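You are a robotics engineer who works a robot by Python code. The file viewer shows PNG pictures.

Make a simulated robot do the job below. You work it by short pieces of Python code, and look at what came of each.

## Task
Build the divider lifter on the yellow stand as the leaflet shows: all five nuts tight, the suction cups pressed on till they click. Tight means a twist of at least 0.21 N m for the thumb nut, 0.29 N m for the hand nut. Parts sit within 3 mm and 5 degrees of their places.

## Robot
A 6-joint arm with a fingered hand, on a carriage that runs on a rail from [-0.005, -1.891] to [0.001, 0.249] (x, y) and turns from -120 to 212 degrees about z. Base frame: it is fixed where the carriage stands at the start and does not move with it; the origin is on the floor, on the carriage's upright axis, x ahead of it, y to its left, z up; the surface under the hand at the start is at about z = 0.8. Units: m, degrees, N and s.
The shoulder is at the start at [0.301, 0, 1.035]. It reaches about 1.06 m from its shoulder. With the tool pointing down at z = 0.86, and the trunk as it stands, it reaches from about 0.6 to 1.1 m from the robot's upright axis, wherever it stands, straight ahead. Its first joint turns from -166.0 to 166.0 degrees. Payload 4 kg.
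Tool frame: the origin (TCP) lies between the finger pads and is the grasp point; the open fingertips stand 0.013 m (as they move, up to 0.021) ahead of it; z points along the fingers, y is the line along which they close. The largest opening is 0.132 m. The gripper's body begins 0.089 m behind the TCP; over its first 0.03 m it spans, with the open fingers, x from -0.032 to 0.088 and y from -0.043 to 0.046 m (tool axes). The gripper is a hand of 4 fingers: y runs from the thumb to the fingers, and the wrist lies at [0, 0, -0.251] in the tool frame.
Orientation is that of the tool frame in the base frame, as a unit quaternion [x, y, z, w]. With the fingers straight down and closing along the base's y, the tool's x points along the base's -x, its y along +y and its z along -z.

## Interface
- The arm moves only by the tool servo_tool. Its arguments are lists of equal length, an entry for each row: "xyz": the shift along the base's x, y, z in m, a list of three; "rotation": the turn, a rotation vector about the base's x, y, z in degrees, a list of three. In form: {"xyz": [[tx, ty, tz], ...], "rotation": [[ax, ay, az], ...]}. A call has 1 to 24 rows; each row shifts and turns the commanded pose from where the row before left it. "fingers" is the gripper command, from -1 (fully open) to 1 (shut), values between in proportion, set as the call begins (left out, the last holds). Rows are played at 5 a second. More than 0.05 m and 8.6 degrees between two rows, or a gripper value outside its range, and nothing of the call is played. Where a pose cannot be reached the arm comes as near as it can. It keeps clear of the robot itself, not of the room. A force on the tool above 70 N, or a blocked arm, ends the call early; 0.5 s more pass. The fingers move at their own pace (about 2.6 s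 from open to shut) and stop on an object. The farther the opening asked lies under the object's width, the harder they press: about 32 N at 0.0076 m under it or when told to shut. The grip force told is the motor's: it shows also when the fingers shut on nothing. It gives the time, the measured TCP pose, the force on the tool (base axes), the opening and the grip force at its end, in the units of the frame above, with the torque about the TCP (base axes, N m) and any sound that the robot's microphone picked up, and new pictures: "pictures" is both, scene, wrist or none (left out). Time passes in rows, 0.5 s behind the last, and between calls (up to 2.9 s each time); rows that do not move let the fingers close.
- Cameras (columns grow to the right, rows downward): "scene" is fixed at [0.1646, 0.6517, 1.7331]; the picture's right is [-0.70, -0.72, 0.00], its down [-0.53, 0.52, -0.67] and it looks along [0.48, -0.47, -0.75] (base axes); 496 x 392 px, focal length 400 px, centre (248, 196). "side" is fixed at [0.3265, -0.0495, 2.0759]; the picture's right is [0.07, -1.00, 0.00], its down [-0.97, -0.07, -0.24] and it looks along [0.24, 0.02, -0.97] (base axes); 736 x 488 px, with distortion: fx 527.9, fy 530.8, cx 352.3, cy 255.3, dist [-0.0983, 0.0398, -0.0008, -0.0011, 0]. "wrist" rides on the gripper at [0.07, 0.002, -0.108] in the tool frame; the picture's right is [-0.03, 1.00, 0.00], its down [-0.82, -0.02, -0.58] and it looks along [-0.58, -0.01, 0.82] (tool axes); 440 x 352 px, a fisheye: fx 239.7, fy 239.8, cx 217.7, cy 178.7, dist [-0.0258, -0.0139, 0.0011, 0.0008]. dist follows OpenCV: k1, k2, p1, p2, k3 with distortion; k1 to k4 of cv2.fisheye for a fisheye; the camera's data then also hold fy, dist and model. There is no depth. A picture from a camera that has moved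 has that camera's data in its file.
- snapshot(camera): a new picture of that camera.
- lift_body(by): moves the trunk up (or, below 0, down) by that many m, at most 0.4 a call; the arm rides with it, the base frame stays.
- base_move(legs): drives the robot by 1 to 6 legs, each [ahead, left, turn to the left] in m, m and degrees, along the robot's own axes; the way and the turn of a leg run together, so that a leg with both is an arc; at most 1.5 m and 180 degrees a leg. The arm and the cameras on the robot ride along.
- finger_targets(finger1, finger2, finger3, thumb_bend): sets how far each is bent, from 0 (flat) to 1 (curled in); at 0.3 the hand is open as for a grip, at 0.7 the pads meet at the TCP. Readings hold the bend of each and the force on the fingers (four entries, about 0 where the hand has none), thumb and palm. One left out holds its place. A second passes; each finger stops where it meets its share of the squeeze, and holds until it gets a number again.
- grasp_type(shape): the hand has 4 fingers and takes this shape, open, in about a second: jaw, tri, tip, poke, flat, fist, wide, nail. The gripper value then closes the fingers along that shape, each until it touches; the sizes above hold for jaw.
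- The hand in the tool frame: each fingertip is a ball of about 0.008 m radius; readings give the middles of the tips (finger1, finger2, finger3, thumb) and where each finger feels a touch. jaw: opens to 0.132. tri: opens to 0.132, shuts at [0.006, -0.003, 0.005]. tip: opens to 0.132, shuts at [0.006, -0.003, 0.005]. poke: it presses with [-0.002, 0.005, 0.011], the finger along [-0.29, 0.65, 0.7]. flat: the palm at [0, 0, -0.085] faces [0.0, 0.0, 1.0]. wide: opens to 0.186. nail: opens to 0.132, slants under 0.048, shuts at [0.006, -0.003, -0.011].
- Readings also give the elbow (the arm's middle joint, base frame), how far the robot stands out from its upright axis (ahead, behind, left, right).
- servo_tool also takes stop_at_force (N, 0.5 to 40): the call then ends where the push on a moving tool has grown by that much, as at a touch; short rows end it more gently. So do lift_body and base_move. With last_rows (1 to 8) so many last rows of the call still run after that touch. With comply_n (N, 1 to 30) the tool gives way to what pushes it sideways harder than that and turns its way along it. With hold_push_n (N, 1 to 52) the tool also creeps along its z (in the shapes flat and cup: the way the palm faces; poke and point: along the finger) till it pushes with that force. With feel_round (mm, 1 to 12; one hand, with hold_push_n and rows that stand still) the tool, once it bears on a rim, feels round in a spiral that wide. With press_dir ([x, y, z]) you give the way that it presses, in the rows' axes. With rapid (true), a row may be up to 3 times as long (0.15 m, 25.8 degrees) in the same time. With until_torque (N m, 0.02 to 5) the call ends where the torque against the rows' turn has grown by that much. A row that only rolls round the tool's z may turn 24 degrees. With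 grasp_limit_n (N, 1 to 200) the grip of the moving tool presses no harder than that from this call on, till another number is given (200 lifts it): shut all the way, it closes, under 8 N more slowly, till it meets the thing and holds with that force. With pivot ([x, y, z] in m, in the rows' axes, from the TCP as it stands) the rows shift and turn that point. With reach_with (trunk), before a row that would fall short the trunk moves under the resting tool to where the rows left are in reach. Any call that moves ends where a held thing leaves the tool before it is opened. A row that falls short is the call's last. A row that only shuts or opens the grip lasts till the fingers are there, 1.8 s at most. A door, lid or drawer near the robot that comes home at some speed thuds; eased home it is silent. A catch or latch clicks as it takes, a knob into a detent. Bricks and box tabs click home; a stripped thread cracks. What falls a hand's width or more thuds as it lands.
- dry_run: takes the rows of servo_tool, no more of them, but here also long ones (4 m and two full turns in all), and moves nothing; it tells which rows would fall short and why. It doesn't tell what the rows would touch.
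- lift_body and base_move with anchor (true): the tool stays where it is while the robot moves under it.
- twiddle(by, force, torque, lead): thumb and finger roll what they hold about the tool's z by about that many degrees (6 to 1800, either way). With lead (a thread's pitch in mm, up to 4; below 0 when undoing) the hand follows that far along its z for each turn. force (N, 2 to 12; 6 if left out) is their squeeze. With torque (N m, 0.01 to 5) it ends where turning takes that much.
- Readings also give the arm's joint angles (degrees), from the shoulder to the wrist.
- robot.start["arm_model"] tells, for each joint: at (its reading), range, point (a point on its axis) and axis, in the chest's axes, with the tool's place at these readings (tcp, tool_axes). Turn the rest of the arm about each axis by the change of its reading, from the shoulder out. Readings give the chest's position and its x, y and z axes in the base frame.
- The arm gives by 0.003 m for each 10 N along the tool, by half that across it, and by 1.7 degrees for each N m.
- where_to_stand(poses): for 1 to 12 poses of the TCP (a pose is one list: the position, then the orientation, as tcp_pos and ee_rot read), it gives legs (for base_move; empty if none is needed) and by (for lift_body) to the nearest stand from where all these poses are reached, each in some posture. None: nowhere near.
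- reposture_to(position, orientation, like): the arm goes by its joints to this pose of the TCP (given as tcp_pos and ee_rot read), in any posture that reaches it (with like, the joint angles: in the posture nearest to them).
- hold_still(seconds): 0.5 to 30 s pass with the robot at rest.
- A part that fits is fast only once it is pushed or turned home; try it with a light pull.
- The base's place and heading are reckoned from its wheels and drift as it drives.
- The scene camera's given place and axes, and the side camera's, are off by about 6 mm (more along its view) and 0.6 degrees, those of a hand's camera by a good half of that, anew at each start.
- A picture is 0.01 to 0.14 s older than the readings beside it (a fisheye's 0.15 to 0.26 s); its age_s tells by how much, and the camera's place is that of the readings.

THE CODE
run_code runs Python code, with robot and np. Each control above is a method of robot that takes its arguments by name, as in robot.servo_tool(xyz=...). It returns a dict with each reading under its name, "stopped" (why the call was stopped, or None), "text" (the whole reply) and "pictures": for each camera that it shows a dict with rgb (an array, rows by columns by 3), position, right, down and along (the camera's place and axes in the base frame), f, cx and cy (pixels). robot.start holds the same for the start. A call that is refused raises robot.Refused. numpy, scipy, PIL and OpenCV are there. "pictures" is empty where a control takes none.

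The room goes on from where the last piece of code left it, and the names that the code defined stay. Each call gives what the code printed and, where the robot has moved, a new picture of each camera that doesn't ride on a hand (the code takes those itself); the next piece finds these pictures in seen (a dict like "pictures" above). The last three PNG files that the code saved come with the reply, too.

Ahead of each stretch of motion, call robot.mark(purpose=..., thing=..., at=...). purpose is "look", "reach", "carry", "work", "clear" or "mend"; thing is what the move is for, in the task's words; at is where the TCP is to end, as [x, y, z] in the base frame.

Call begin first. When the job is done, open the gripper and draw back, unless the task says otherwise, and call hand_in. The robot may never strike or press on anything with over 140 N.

Request:
begin()

```text
The code runs in /workdir/runs/start0.
clock: 0.0
tcp_pos: [0.6246, -0.0126, 1.1001]
ee_rot: [0.0, 1.0, 0.0, 0.0]
wrist_force: [0.0, 0.6, 0.2]
torque: [0.02, 0.0, -0.04]
width: 0.1317
grip_force: 0.0
shape: jaw
bend: [0.3, 0.3, 0.3, 0.3]
finger forces: [0.0, 0.0, 0.0, 0.0, 0.0, 0.0]
fingertips: [[0.0182, 0.0743, 0.0046], [-0.0175, 0.074, 0.0052], [-0.0187, -0.074, 0.0057], [0.0184, -0.0742, 0.0049]]
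joint angles: [2.3, -10.7, 0.0, 123.2, 0.0, 67.5, -92.3]
elbow: [0.2618, 0.0044, 1.4636]
trunk travel left (down, up): [-0.35, 0.278]
robot x, y, heading: [0.0026, 0.0029, 0.0]
stands out: [0.669, 0.3, 0.48, 2.121]
chest position: [0.3004, -0.0013, 1.0333]
chest axes: [[1.0, 0.0, 0.0], [0.0, 1.0, 0.0], [0.0, 0.0, 1.0]]
at 0 s; pictures: scene, side
```

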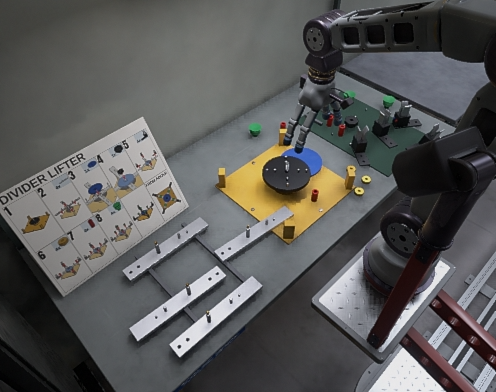

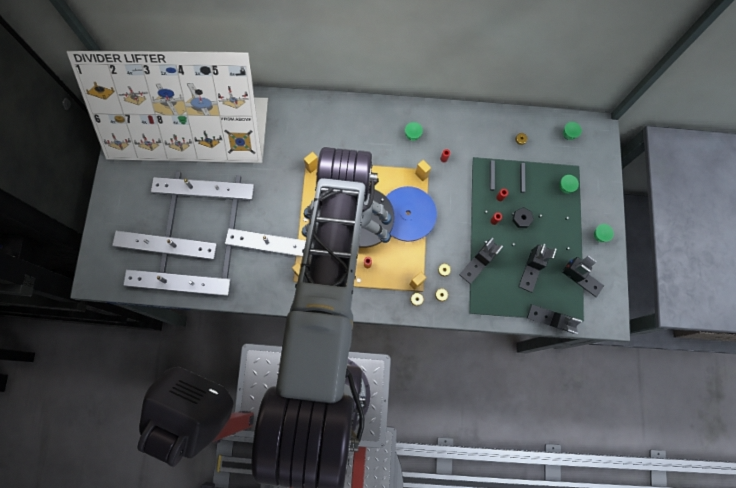

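```python
from PIL import Image
import cv2, os
print(robot.start.keys())
for k,v in robot.start.items():
    if k not in ('pictures','text'): print(k, v)
for c,p in robot.start['pictures'].items():
    print(c, {k:(v if k!='rgb' else v.shape) for k,v in p.items()})
def up(img, box, s, name):
    x0,y0,x1,y1=box
    im=Image.fromarray(img[y0:y1,x0:x1]).resize(((x1-x0)*s,(y1-y0)*s),Image.BICUBIC)
    im.save(name)
P=robot.start['pictures']
up(P['scene']['rgb'],(0,110,200,300),6,'a.png')
up(P['side']['rgb'],(60,40,280,175),6,'b.png')
w=robot.snapshot(camera='wrist')
print(w.keys())
print({k:(v if k!='rgb' else v.shape) for k,v in w['pictures']['wrist'].items()})
up(w['pictures']['wrist']['rgb'],(0,0,440,352),3,'c.png')
```

```text
dict_keys(['stopped', 'text', 'clock', 'tcp_pos', 'ee_rot', 'wrist_force', 'torque', 'width', 'grip_force', 'shape', 'bend', 'finger forces', 'fingertips', 'joint angles', 'elbow', 'trunk travel left (down, up)', 'robot x, y, heading', 'stands out', 'chest position', 'chest axes', 'pictures', 'arm_model'])
stopped None
clock 0.0
tcp_pos [0.6246, -0.0126, 1.1001]
ee_rot [0.0, 1.0, 0.0, 0.0]
wrist_force [0.0, 0.6, 0.2]
torque [0.02, 0.0, -0.04]
width 0.1317
grip_force 0.0
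shape jaw
bend [0.3, 0.3, 0.3, 0.3]
finger forces [0.0, 0.0, 0.0, 0.0, 0.0, 0.0]
fingertips [[0.0182, 0.0743, 0.0046], [-0.0175, 0.074, 0.0052], [-0.0187, -0.074, 0.0057], [0.0184, -0.0742, 0.0049]]
joint angles [2.3, -10.7, 0.0, 123.2, 0.0, 67.5, -92.3]
elbow [0.2618, 0.0044, 1.4636]
trunk travel left (down, up) [-0.35, 0.278]
robot x, y, heading [0.0026, 0.0029, 0.0]
stands out [0.669, 0.3, 0.48, 2.121]
chest position [0.3004, -0.0013, 1.0333]
chest axes [[1.0, 0.0, 0.0], [0.0, 1.0, 0.0], [0.0, 0.0, 1.0]]
arm_model {'at': [2.28, -10.68, 0.0, 123.22, 0.0, 67.46, -92.28], 'range': [[-164.0, 164.0], [-84.0, 118.0], [0.0, 0.0], [2.0, 147.0], [-164.0, 164.0], [-115.0, 115.0], [-172.0, 172.0]], 'point': [[0.0, 0.0, -0.1625], [0.0, 0.0, 0.0], [-0.0236, 0.0009, 0.125], [-0.0392, 0.0016, 0.4241], [0.0872, -0.0035, 0.4149], [0.3231, -0.0129, 0.3169], [0.3231, -0.0129, 0.2469]], 'axis': [[0.0, 0.0, -1.0], [0.0397, 0.9992, 0.0], [0.0, 0.0, 0.0], [0.0397, 0.9992, 0.0], [0.9229, -0.0367, -0.3833], [0.0397, 0.9992, -0.0001], [-0.0001, -0.0001, -1.0]], 'slides': [False, False, False, False, False, False, False], 'tcp': [0.3231, -0.0129, 0.0656], 'tool_axes': [[-1.0, -0.0001, 0.0001], [-0.0001, 1.0, -0.0001], [-0.0001, -0.0001, -1.0]]}
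scene {'position': array([0.1646, 0.6517, 1.7331]), 'right': array([-0.6985, -0.7157,  0.    ]), 'down': array([-0.5338,  0.521 , -0.666 ]), 'along': array([ 0.4766, -0.4652, -0.746 ]), 'f': 399.5, 'cx': 248.0, 'cy': 196.0, 'age_s': 0.021, 'rgb': (392, 496, 3)}
wrist {'position': array([ 0.5534, -0.0106,  1.2094]), 'right': array([ 0.0261,  0.9997, -0.0013]), 'down': array([ 0.8159, -0.0206,  0.5777]), 'along': array([ 0.5776, -0.0161, -0.8162]), 'f': 239.7, 'cx': 217.7, 'cy': 178.7, 'fy': 239.8, 'dist': array([-0.0258, -0.0139,  0.0011,  0.0008]), 'model': 'fisheye', 'age_s': 0.22, 'rgb': (352, 440, 3)}
side {'position': array([ 0.3265, -0.0495,  2.0759]), 'right': array([ 0.0711, -0.9975,  0.    ]), 'down': array([-0.9675, -0.069 , -0.2431]), 'along': array([ 0.2425,  0.0173, -0.97  ]), 'f': 527.9, 'cx': 352.3, 'cy': 255.3, 'fy': 530.8, 'dist': array([-0.0983,  0.0398, -0.0008, -0.0011,  0.    ]), 'model': 'radial', 'age_s': 0.052, 'rgb': (488, 736, 3)}
dict_keys(['stopped', 'text', 'taken', 'pictures'])
{'position': array([ 0.5534, -0.0106,  1.2094]), 'right': array([ 0.0261,  0.9997, -0.0013]), 'down': array([ 0.8159, -0.0206,  0.5777]), 'along': array([ 0.5776, -0.0161, -0.8162]), 'f': 239.7, 'cx': 217.7, 'cy': 178.7, 'fy': 239.8, 'dist': array([-0.0258, -0.0139,  0.0011,  0.0008]), 'model': 'fisheye', 'age_s': 0.22, 'rgb': (352, 440, 3)}
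at 0 s; pictures: a.png, b.png, c.png
```

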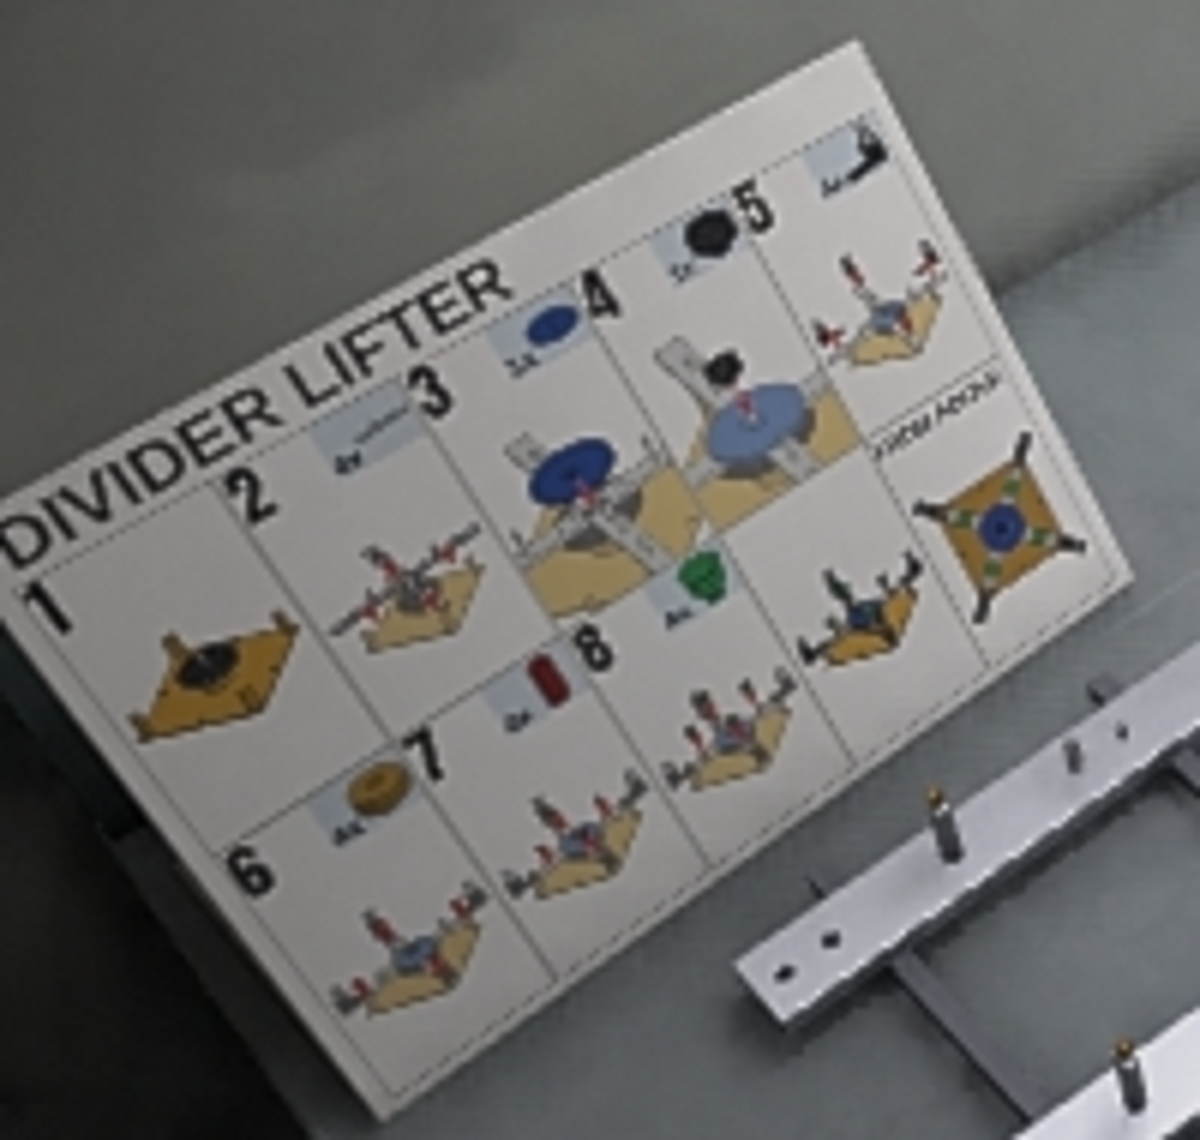

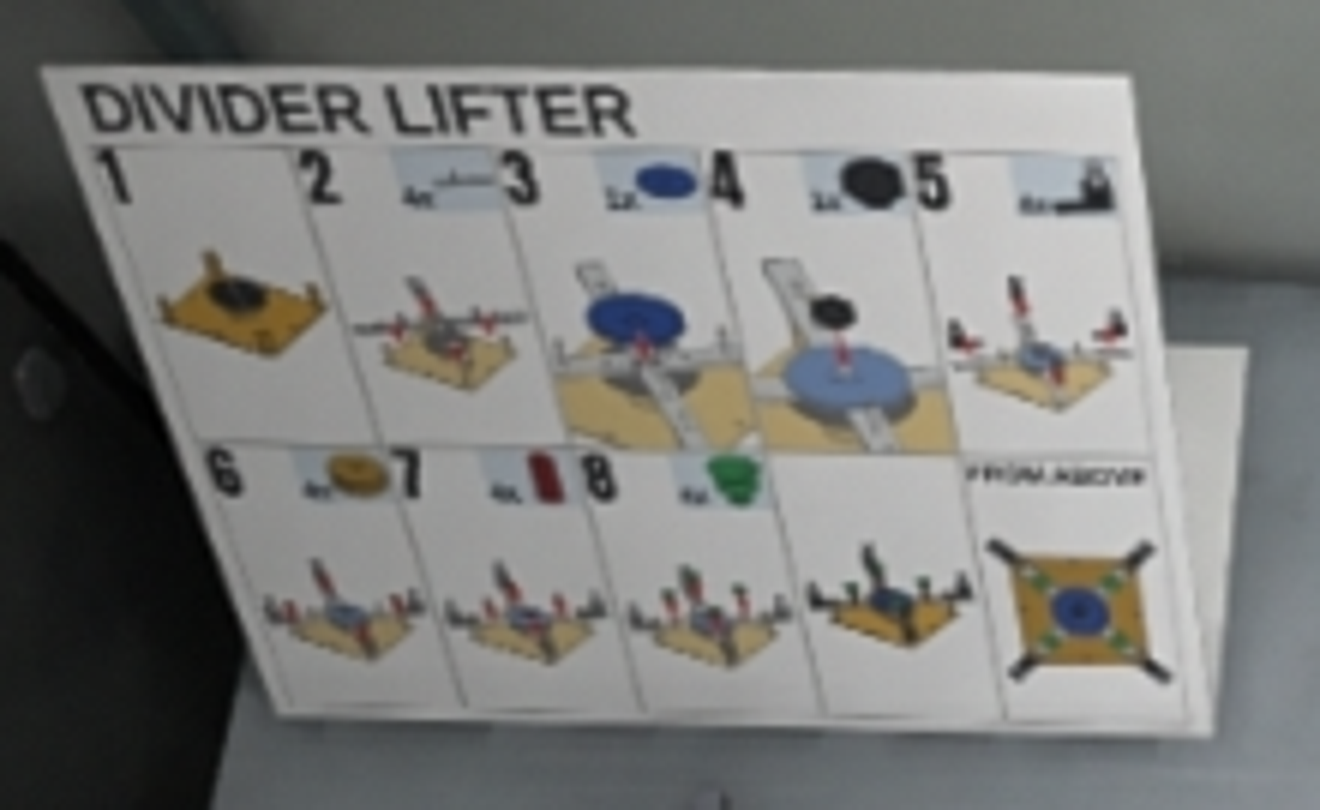

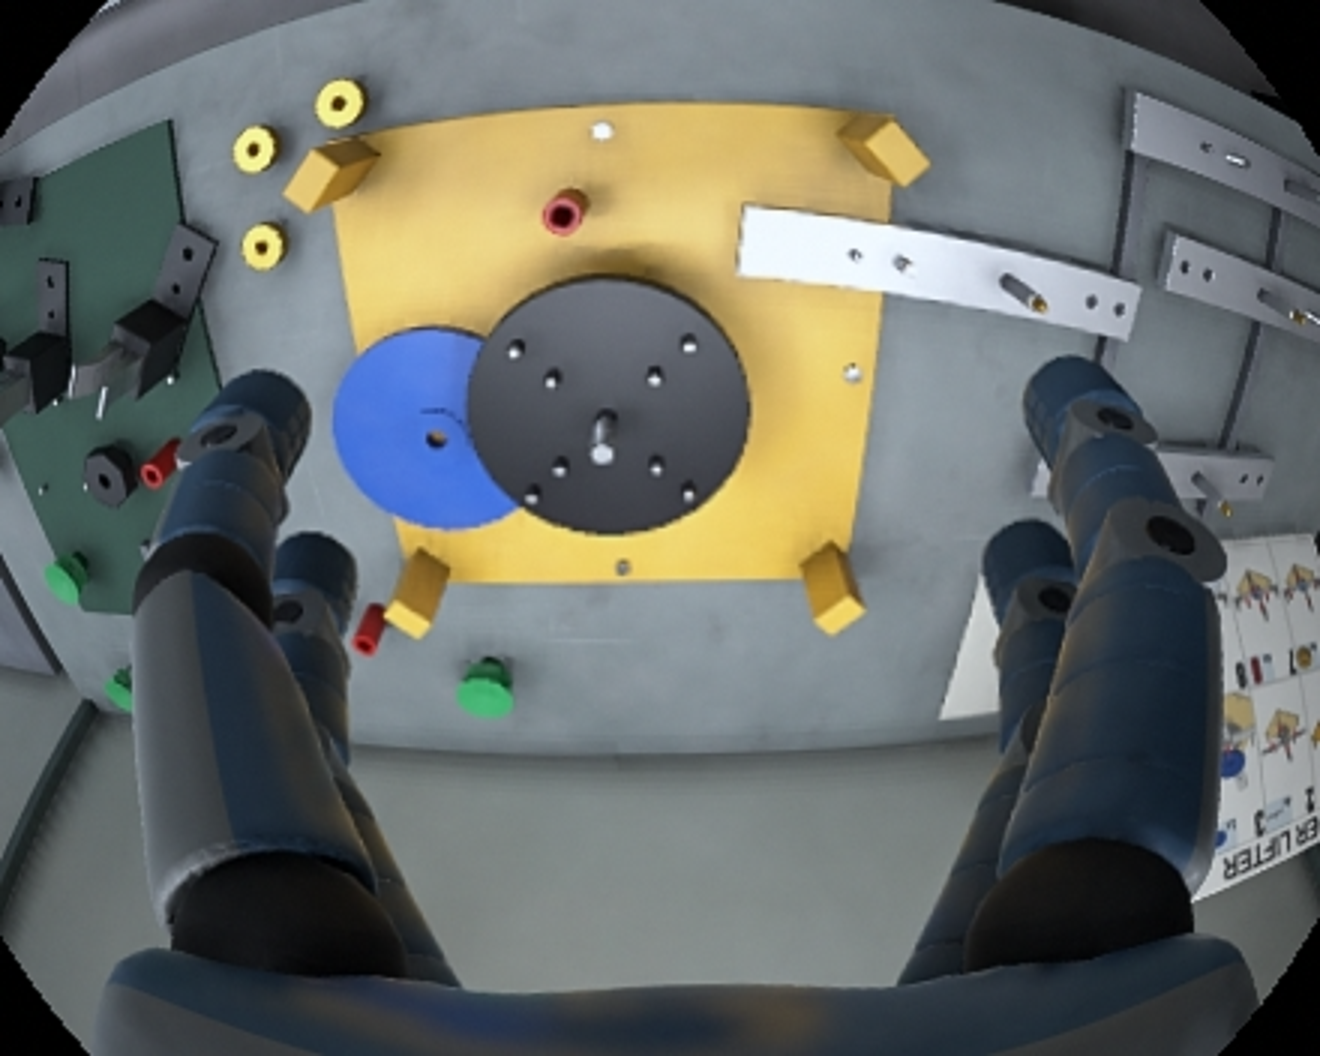

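```python
def snap(cam, n=1):
    ims=[]
    for i in range(n):
        p=robot.snapshot(camera=cam)['pictures'][cam]
        ims.append(p['rgb'].astype(np.float32))
    p=dict(p); p['rgb']=np.clip(np.mean(ims,0)+0.5,0,255).astype(np.uint8)
    p['std']=np.std(ims,0).mean()
    return p
S0=snap('scene',8); D0=snap('side',8); W0=snap('wrist',8)
print(S0['std'],D0['std'],W0['std'])
def up(img, box, s, name, gamma=1.0):
    x0,y0,x1,y1=box
    a=img[y0:y1,x0:x1]
    if gamma!=1.0: a=(255*(a/255.0)**gamma).astype(np.uint8)
    im=Image.fromarray(a).resize(((x1-x0)*s,(y1-y0)*s),Image.LANCZOS)
    im.save(name)
up(S0['rgb'],(110,180,310,370),6,'a.png')
up(S0['rgb'],(205,70,455,250),5,'b.png',0.7)
up(D0['rgb'],(390,110,630,345),5,'c.png',0.7)
```

```text
0.6905684 0.6909061 2.2676444
at 0 s; pictures: a.png, b.png, c.png
```

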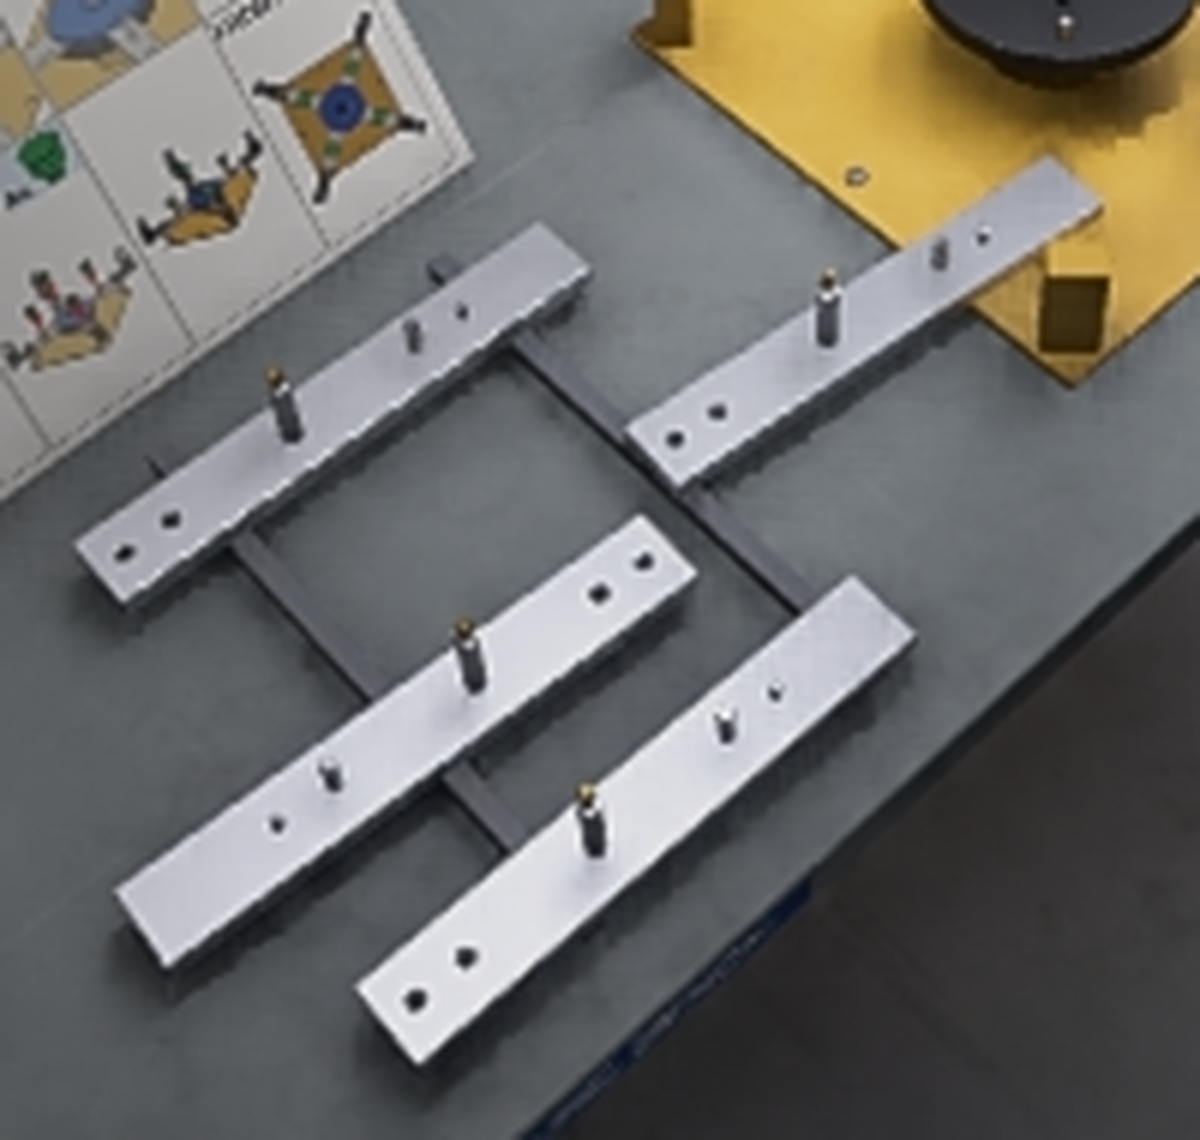

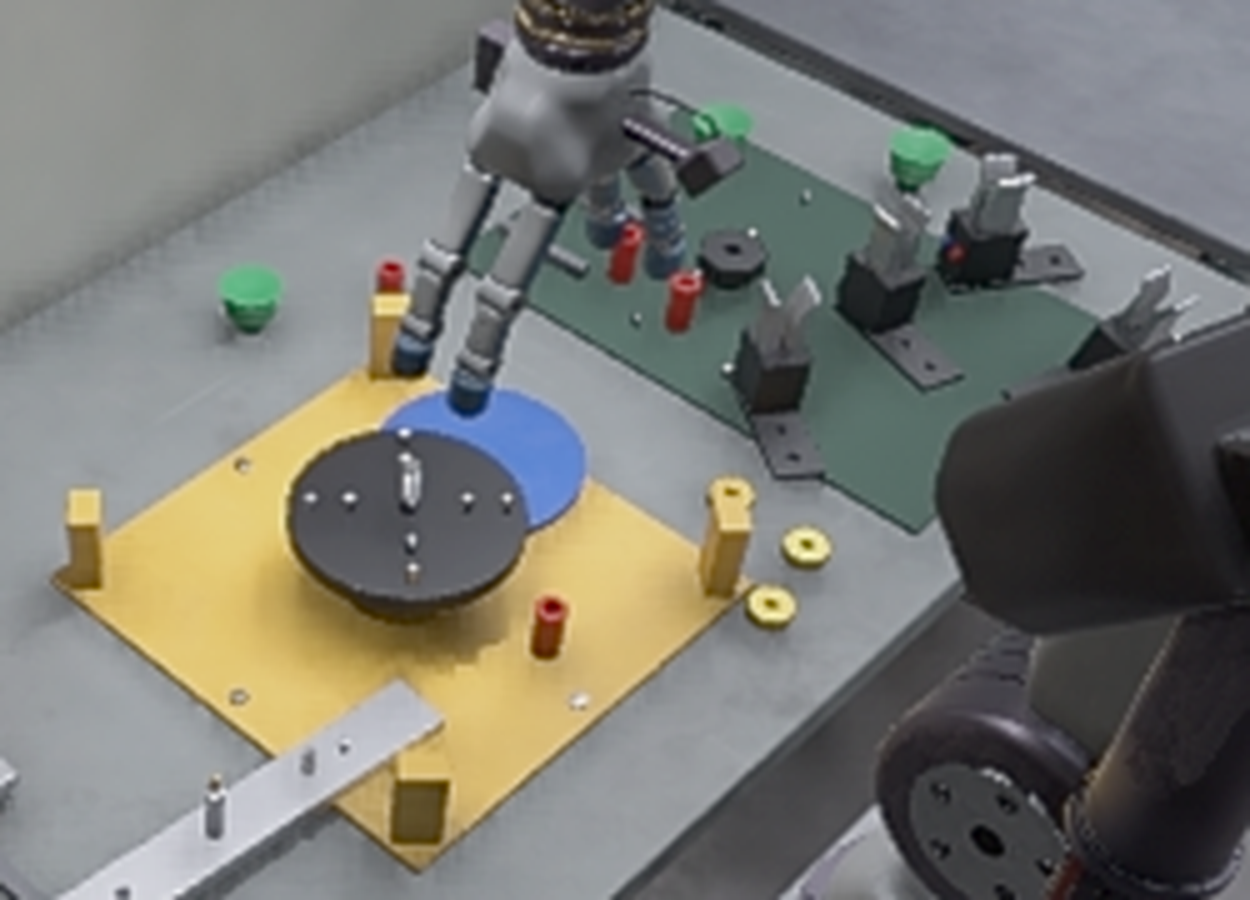

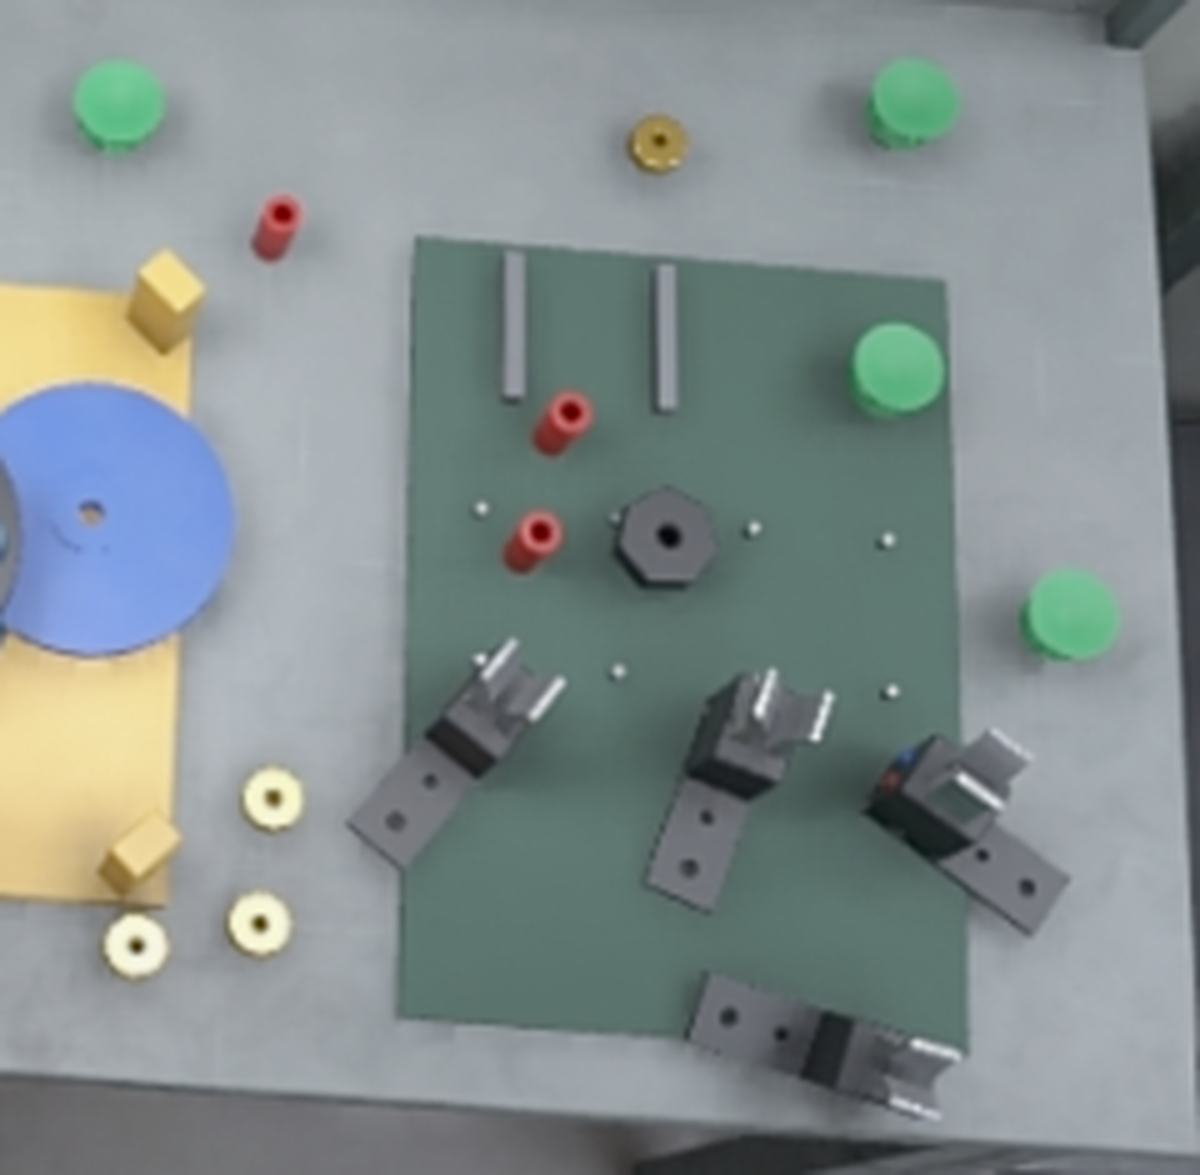

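```python
from scipy.spatial.transform import Rotation as Rot
from scipy.optimize import least_squares
from PIL import ImageDraw
def camR(p):
    M=np.array([p['right'],p['down'],p['along']],float).T
    U,_,Vt=np.linalg.svd(M); return U@Vt
def proj(p,X):
    X=np.atleast_2d(np.array(X,float)); c=(X-p['position'])@camR(p)
    fx=p['f']; fy=p.get('fy',fx); m=p.get('model')
    if m=='fisheye':
        r=np.hypot(c[:,0],c[:,1]); th=np.arctan2(r,c[:,2]); k=p['dist']
        td=th*(1+k[0]*th**2+k[1]*th**4+k[2]*th**6+k[3]*th**8)
        s=td/np.maximum(r,1e-12); x=c[:,0]*s; y=c[:,1]*s
    else:
        x=c[:,0]/c[:,2]; y=c[:,1]/c[:,2]
        if m=='radial':
            k1,k2,p1,p2,k3=p['dist']; r2=x*x+y*y; q=1+k1*r2+k2*r2**2+k3*r2**3
            x,y=x*q+2*p1*x*y+p2*(r2+2*x*x), y*q+p1*(r2+2*y*y)+2*p2*x*y
    return np.stack([fx*x+p['cx'],fy*y+p['cy']],1)
def ray(p,uv):
    uv=np.atleast_2d(np.array(uv,float)); fx=p['f']; fy=p.get('fy',fx); m=p.get('model')
    x=(uv[:,0]-p['cx'])/fx; y=(uv[:,1]-p['cy'])/fy
    if m=='fisheye':
        td=np.hypot(x,y); th=td.copy(); k=p['dist']
        for i in range(20): th=td/(1+k[0]*th**2+k[1]*th**4+k[2]*th**6+k[3]*th**8)
        s=np.sin(th)/np.maximum(td,1e-12); d=np.stack([x*s,y*s,np.cos(th)],1)
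    else:
        if m=='radial':
            k1,k2,p1,p2,k3=p['dist']; x0,y0=x.copy(),y.copy()
            for i in range(20):
                r2=x*x+y*y; q=1+k1*r2+k2*r2**2+k3*r2**3
                x=(x0-2*p1*x*y-p2*(r2+2*x*x))/q; y=(y0-p1*(r2+2*y*y)-2*p2*x*y)/q
        d=np.stack([x,y,np.ones_like(x)],1); d/=np.linalg.norm(d,axis=1)[:,None]
    return d@camR(p).T
def onz(p,uv,z):
    d=ray(p,uv); t=(z-p['position'][2])/d[:,2]; X=p['position']+d*t[:,None]
    return X if len(X)>1 else X[0]
def tri(obs):
    A=np.zeros((3,3)); b=np.zeros(3)
    for p,uv in obs:
        d=ray(p,uv)[0]; M=np.eye(3)-np.outer(d,d); A+=M; b+=M@p['position']
    X=np.linalg.solve(A,b)
    return X,[np.round(proj(p,X)[0]-uv,2) for p,uv in obs]
def upg(img, box, s, name, gamma=1.0, step=10, pts=None):
    x0,y0,x1,y1=box
    a=img[y0:y1,x0:x1]
    if gamma!=1.0: a=(255*(a/255.0)**gamma).astype(np.uint8)
    im=Image.fromarray(a).resize(((x1-x0)*s,(y1-y0)*s),Image.BICUBIC)
    d=ImageDraw.Draw(im)
    if step:
        for x in range((x0//step+1)*step,x1,step):
            X=(x-x0+0.5)*s; d.line([(X,0),(X,8)],fill=(255,0,255)); d.text((X-8,9),str(x),fill=(255,0,255))
        for y in range((y0//step+1)*step,y1,step):
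            Y=(y-y0+0.5)*s; d.line([(0,Y),(8,Y)],fill=(255,0,255)); d.text((10,Y-5),str(y),fill=(255,0,255))
    if pts is not None:
        for u,v in pts:
            X=(u-x0+0.5)*s; Y=(v-y0+0.5)*s
            d.ellipse([X-1.5,Y-1.5,X+1.5,Y+1.5],fill=(255,0,0))
    im.save(name)
def topview(p,xr,yr,z,res=0.0004,name=None,gamma=1.0,step=0.01,pts=None,ret=False):
    # picture up = +x, left = +y
    xs=np.arange(xr[1],xr[0],-res); ys=np.arange(yr[1],yr[0],-res)
    Y,X=np.meshgrid(ys,xs); uv=proj(p,np.stack([X.ravel(),Y.ravel(),np.full(X.size,z)],1)).astype(np.float32)
    a=cv2.remap(p['rgb'],uv[:,0].reshape(X.shape),uv[:,1].reshape(X.shape),cv2.INTER_CUBIC)
    if ret: return a,xs,ys
    if gamma!=1.0: a=(255*(a/255.0)**gamma).astype(np.uint8)
    im=Image.fromarray(a); d=ImageDraw.Draw(im)
    if step:
        for x in np.arange(np.ceil(xr[0]/step)*step,xr[1],step):
            r=(xr[1]-x)/res; d.line([(0,r),(8,r)],fill=(255,0,255)); d.text((10,r-5),'%.0f'%(x*1000),fill=(255,0,255))
        for y in np.arange(np.ceil(yr[0]/step)*step,yr[1],step):
            c=(yr[1]-y)/res; d.line([(c,0),(c,8)],fill=(255,0,255)); d.text((c-8,9),'%.0f'%(y*1000),fill=(255,0,255))
    if pts is not None:
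        for q in pts:
            r=(xr[1]-q[0])/res; c=(yr[1]-q[1])/res; d.ellipse([c-1.5,r-1.5,c+1.5,r+1.5],fill=(255,0,0))
    if name: im.save(name)
    return im
upg(W0['rgb'],(70,20,320,220),5,'a.png')
upg(D0['rgb'],(105,145,320,305),6,'b.png')
upg(S0['rgb'],(210,130,375,245),8,'c.png')
```

```text
at 0 s; pictures: a.png, b.png, c.png
```

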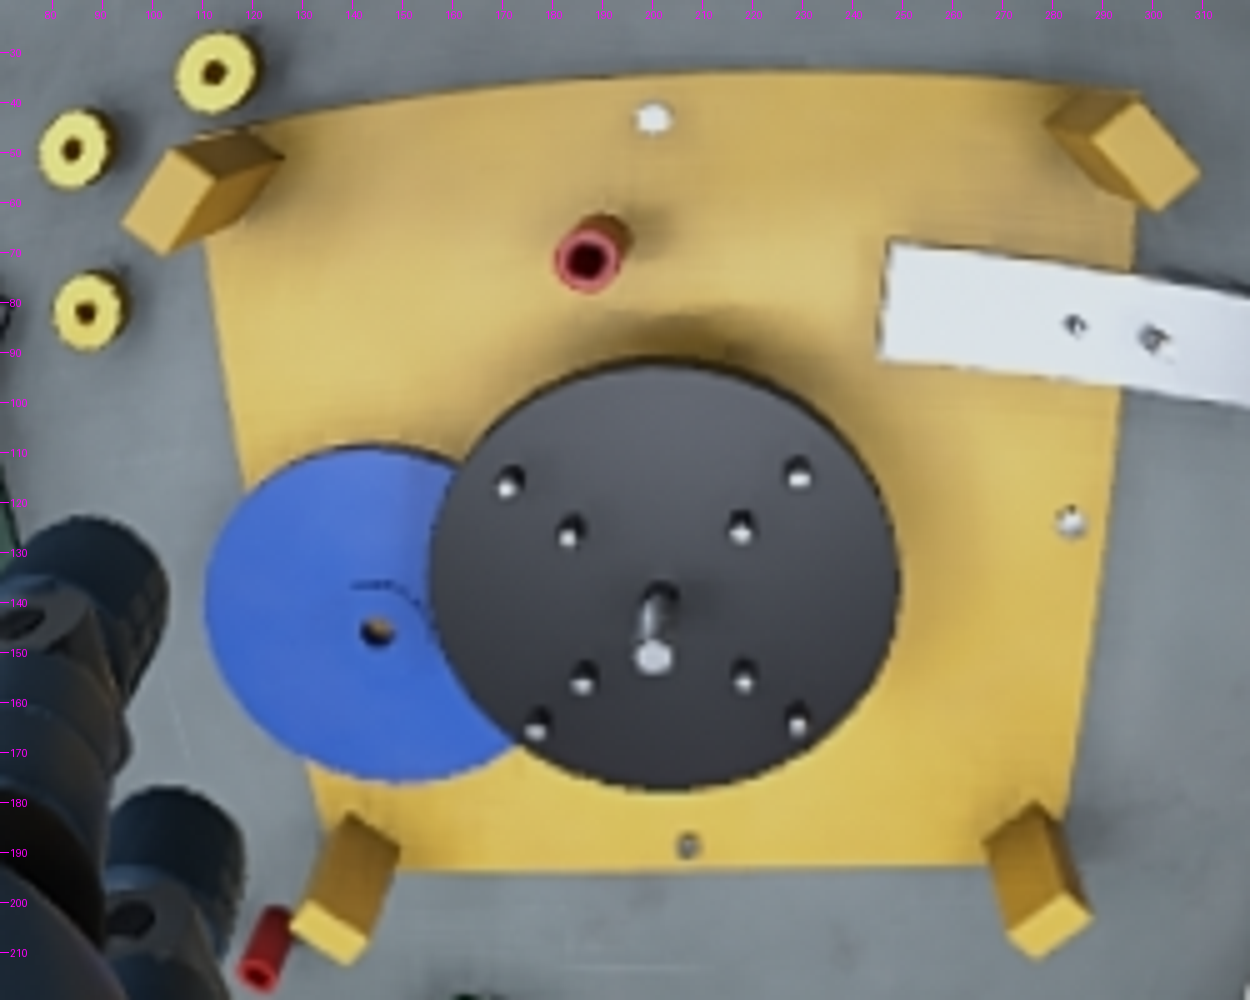

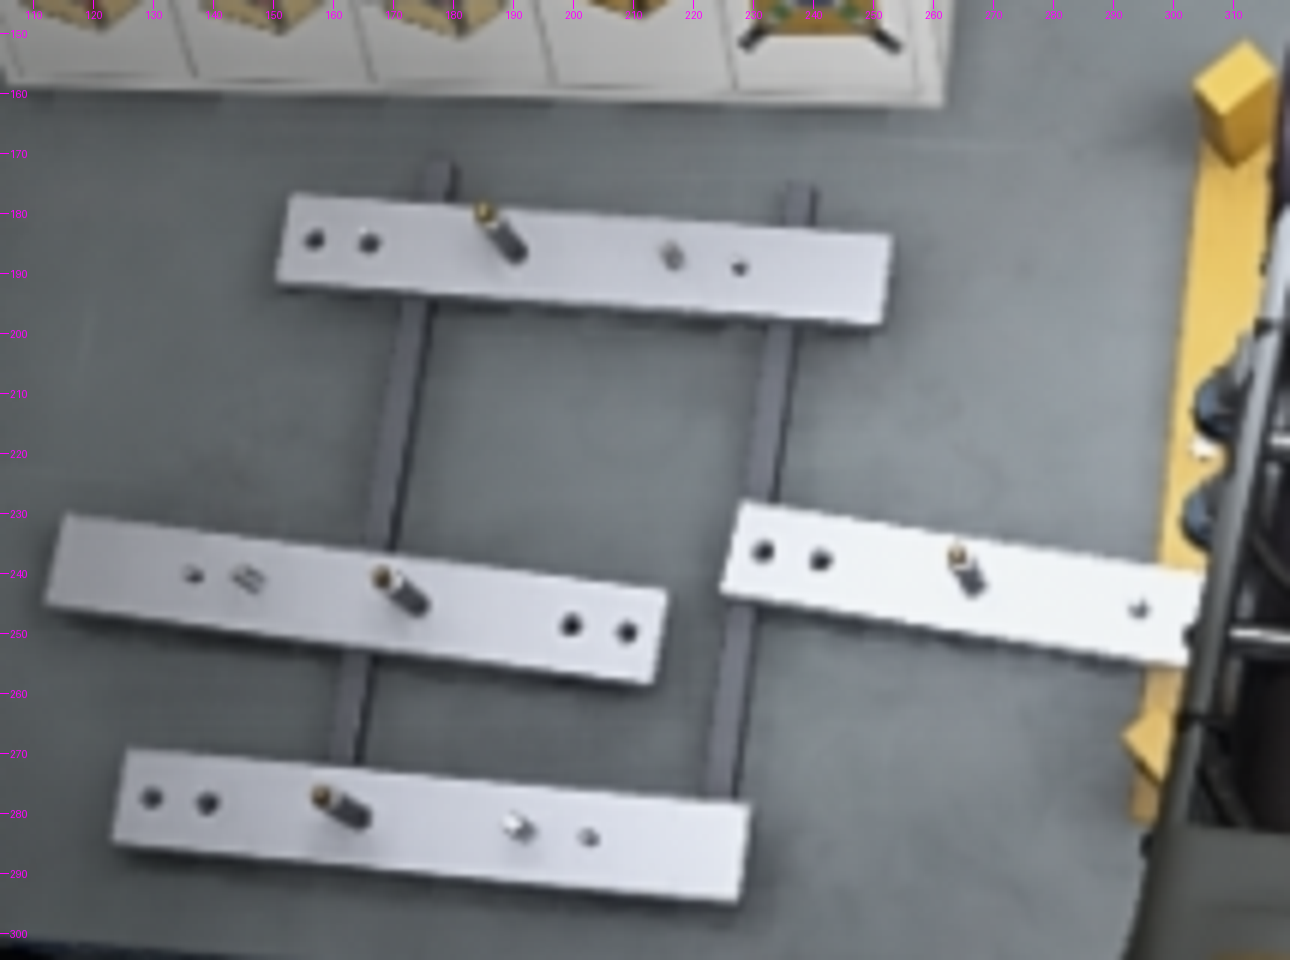

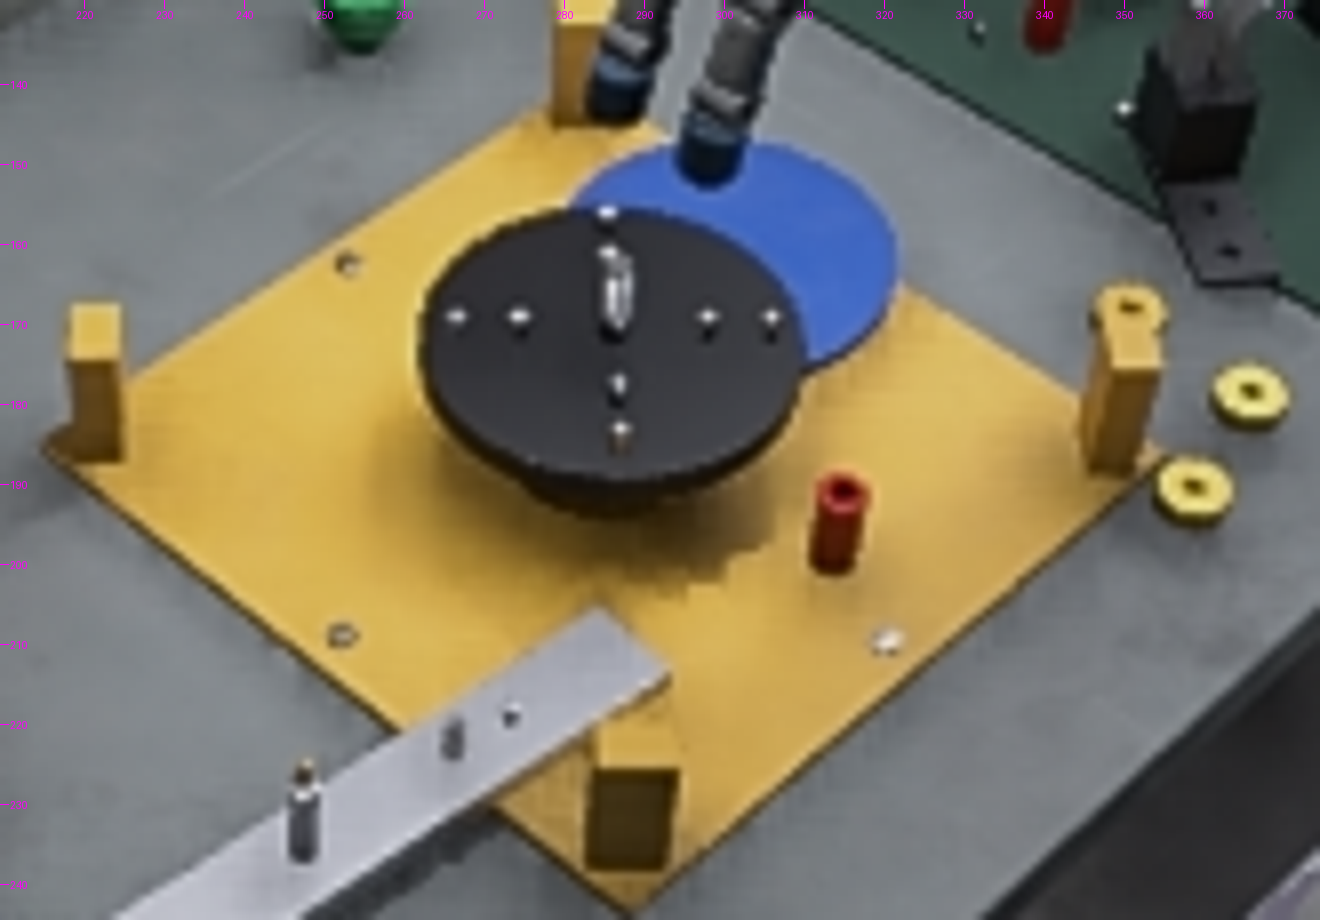

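```python
def Z(box,s): return lambda X,Y:(X/s+box[0]-0.5, Y/s+box[1]-0.5)
w=Z((70,20),5); d1=Z((105,145),6); s1=Z((210,130),8); d2=Z((390,110),5); s2=Z((110,180),6); s3=Z((205,70),5); w3=Z((0,0),3)
F={
'stud':[(W0,w(653,657)),(S0,s1(618,262))],
'mm_o':[(W0,w(508,487)),(S0,s1(771,316))],'mm_i':[(W0,w(568,537)),(S0,s1(708,316))],
'mp_o':[(W0,w(799,478)),(S0,s1(620,428))],'mp_i':[(W0,w(741,533)),(S0,s1(618,382))],
'pm_o':[(W0,w(535,731)),(S0,s1(607,212))],'pm_i':[(W0,w(583,685)),(S0,s1(607,251))],
'pp_o':[(W0,w(797,724)),(S0,s1(456,316))],'pp_i':[(W0,w(744,681)),(S0,s1(519,316))],
'scr_n':[(W0,w(653,118)),(S0,s1(886,640))],'scr_l':[(W0,w(1070,521)),(S0,s1(342,635)),(D0,d1(1203,447))],'scr_f':[(W0,w(687,846)),(S0,s1(347,264))],
'n1':[(W0,w(213,72)),(S0,s1(1194,486)),(D0,d2(136,945))],
'n2':[(W0,w(72,149)),(S0,s1(1251,391)),(D0,d2(260,923))],
'n3':[(W0,w(86,311)),(S0,s1(1130,305)),(D0,d2(273,798))],
'sl1':[(W0,w(588,260)),(S0,s1(843,490))],
'sl2':[(W0,w(257,975)),(S0,s3(390,270)),(D0,d2(283,213))],
'sl3':[(S0,s3(631,233)),(D0,d2(571,411))],
'sl4':[(W0,w3(153,474)),(S0,s3(686,280)),(D0,d2(540,531))],
'hn':[(W0,w3(105,481)),(S0,s3(733,249)),(D0,d2(669,536))],
'cup1':[(W0,w3(485,696)),(S0,s3(250,287)),(D0,d2(119,102))],
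'cup4':[(S0,s3(919,147)),(D0,d2(1073,614))],
'disc':[(W0,w(377,632)),(D0,d2(91,512))],
'A_h1':[(W0,w3(1119,309)),(S0,s2(675,439)),(D0,d1(763,551))],
'A_h2':[(W0,w3(1091,301)),(S0,s2(717,411)),(D0,d1(820,560))],
'A_post':[(W0,w3(1040,304)),(S0,s2(828,277)),(D0,d1(957,553))],
'B_h1':[(W0,w3(1185,267)),(S0,s2(644,562)),(D0,d1(627,632))],
'B_h2':[(W0,w3(1208,275)),(S0,s2(599,594)),(D0,d1(571,625))],
'B_post':[(W0,w3(1298,317)),(S0,s2(464,626)),(D0,d1(381,577))],
'C_h1':[(S0,s2(415,999)),(D0,d1(151,797))],
'C_h2':[(S0,s2(465,957)),(D0,d1(207,803))],
'C_post':[(S0,s2(587,792)),(D0,d1(321,796))],
'D_h1':[(W0,w3(1259,478)),(S0,s2(124,553)),(D0,d1(314,239))],
'D_h2':[(W0,w3(1243,479)),(S0,s2(171,519)),(D0,d1(369,243))],
'D_post':[(W0,w3(1226,510)),(S0,s2(274,376)),(D0,d1(483,210))],
'post_pp':[(W0,w(1049,923)),(S0,s1(95,331)),(D0,d1(1237,80))],
'post_mm':[(W0,w(169,201)),(S0,s1(1132,345)),(D0,d2(145,848))],
'post_pm':[(W0,w(329,935)),(S0,s3(392,305)),(D0,d2(170,281))],
}
for k,o in F.items():
    X,e=tri(o); print(k,np.round(X,4),e)
```

```text
stud [ 0.712  -0.0408  0.909 ] [array([-0.47, -2.91]), array([-0.99, -0.99])]
mm_o [ 0.6699 -0.0839  0.8791] [array([-0.91, -2.33]), array([-1.08, -0.6 ])]
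mm_i [ 0.6869 -0.0672  0.8791] [array([-0.74, -2.4 ]), array([-1.03, -0.71])]
mp_o [0.6701 0.0017 0.8802] [array([-0.7 , -2.45]), array([-1.03, -0.73])]
mp_i [ 0.6867 -0.0155  0.8805] [array([-0.66, -2.62]), array([-1.06, -0.82])]
pm_o [ 0.7537 -0.0839  0.8798] [array([-0.29, -2.67]), array([-0.91, -1.05])]
pm_i [ 0.7376 -0.0665  0.8802] [array([-0.35, -2.31]), array([-0.83, -0.86])]
pp_o [0.7536 0.0014 0.8805] [array([-0.21, -2.4 ]), array([-0.81, -0.98])]
pp_i [ 0.7368 -0.0154  0.8808] [array([-0.33, -2.59]), array([-0.91, -0.99])]
scr_n [ 0.5675 -0.0414  0.8078] [array([-1.07, -1.55]), array([-1.07, -0.22])]
scr_l [0.7191 0.1013 0.8068] [array([-2.52,  0.86]), array([-2.07, -1.6 ]), array([-1.32,  3.7 ])]
scr_f [ 0.8546 -0.0414  0.8117] [array([ 0.03, -2.03]), array([-0.67, -1.07])]
n1 [ 0.5363 -0.1905  0.8092] [array([-0.48,  2.23]), array([-1.8, -1.2]), array([-0.29,  4.35])]
n2 [ 0.5514 -0.2513  0.8082] [array([-0.07,  1.97]), array([-1.8 , -1.19]), array([-0.  ,  4.34])]
n3 [ 0.6148 -0.2564  0.8079] [array([-0.2 ,  1.74]), array([-1.8 , -0.92]), array([0.24, 3.95])]
sl1 [ 0.6095 -0.0601  0.8449] [array([-1.04, -1.77]), array([-1.04, -0.32])]
sl2 [ 0.9209 -0.2513  0.8257] [array([-0.45, -0.72]), array([-2.17, -1.48]), array([0.54, 2.94])]
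sl3 [ 0.8178 -0.399   0.8359] [array([-2.3 , -1.28]), array([0.93, 3.74])]
sl4 [ 0.7535 -0.3828  0.836 ] [array([0.22, 0.79]), array([-1.86, -0.95]), array([0.82, 3.65])]
hn [ 0.7598 -0.4516  0.8251] [array([0.52, 0.16]), array([-1.81, -1.31]), array([0.84, 3.55])]
cup1 [ 0.9768 -0.1627  0.8264] [array([-1.31, -0.35]), array([-2.21, -1.26]), array([-0.01,  2.89])]
cup4 [ 0.7353 -0.6599  0.8244] [array([-2.02, -0.94]), array([0.79, 3.3 ])]
disc [ 0.7674 -0.162   0.7927] [array([1.03, 1.65]), array([0.64, 1.43])]
A_h1 [0.6561 0.2775 0.8249] [array([-2.21,  0.55]), array([-1.79, -2.37]), array([-1.85,  3.78])]
A_h2 [0.654  0.2536 0.8244] [array([-2.3 ,  0.72]), array([-1.75, -2.26]), array([-1.87,  3.8 ])]
A_post [0.6485 0.1882 0.8695] [array([-2.62,  1.13]), array([-1.79, -2.08]), array([-1.76,  3.98])]
B_h1 [0.6178 0.3295 0.8259] [array([-2.1 ,  0.29]), array([-1.78, -2.69]), array([-2.03,  3.75])]
B_h2 [0.6192 0.3535 0.8261] [array([-2.09,  0.23]), array([-1.66, -2.76]), array([-2.18,  3.66])]
B_post [0.6229 0.4172 0.8714] [array([-1.52,  0.49]), array([-1.54, -2.57]), array([-1.66,  3.6 ])]
C_h1 [0.5412 0.5187 0.8074] [array([-2.61, -1.59]), array([0.85, 2.75])]
C_h2 [0.5404 0.4944 0.8076] [array([-2.55, -1.55]), array([0.83, 2.73])]
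C_post [0.5386 0.4277 0.8567] [array([-2.4 , -1.45]), array([0.78, 2.65])]
D_h1 [0.7794 0.4886 0.8242] [array([-1.54,  0.72]), array([-1.51, -2.35]), array([-1.67,  3.72])]
D_h2 [0.7796 0.4642 0.8248] [array([-1.58,  0.36]), array([-1.57, -2.43]), array([-1.67,  3.48])]
D_post [0.7797 0.4    0.8705] [array([-1.84,  0.31]), array([-1.77, -2.56]), array([-1.67,  3.75])]
post_pp [0.8609 0.096  0.8651] [array([-2.8 ,  0.05]), array([-2. , -1.7]), array([-1.54,  3.21])]
post_mm [ 0.5759 -0.188   0.8595] [array([-0.52,  1.52]), array([-1.83, -0.9 ]), array([0.11, 3.55])]
post_pm [ 0.8647 -0.1898  0.8594] [array([-0.66, -0.77]), array([-2.05, -1.32]), array([0.38, 2.6 ])]
at 0 s; pictures: none, as the robot has not moved
```

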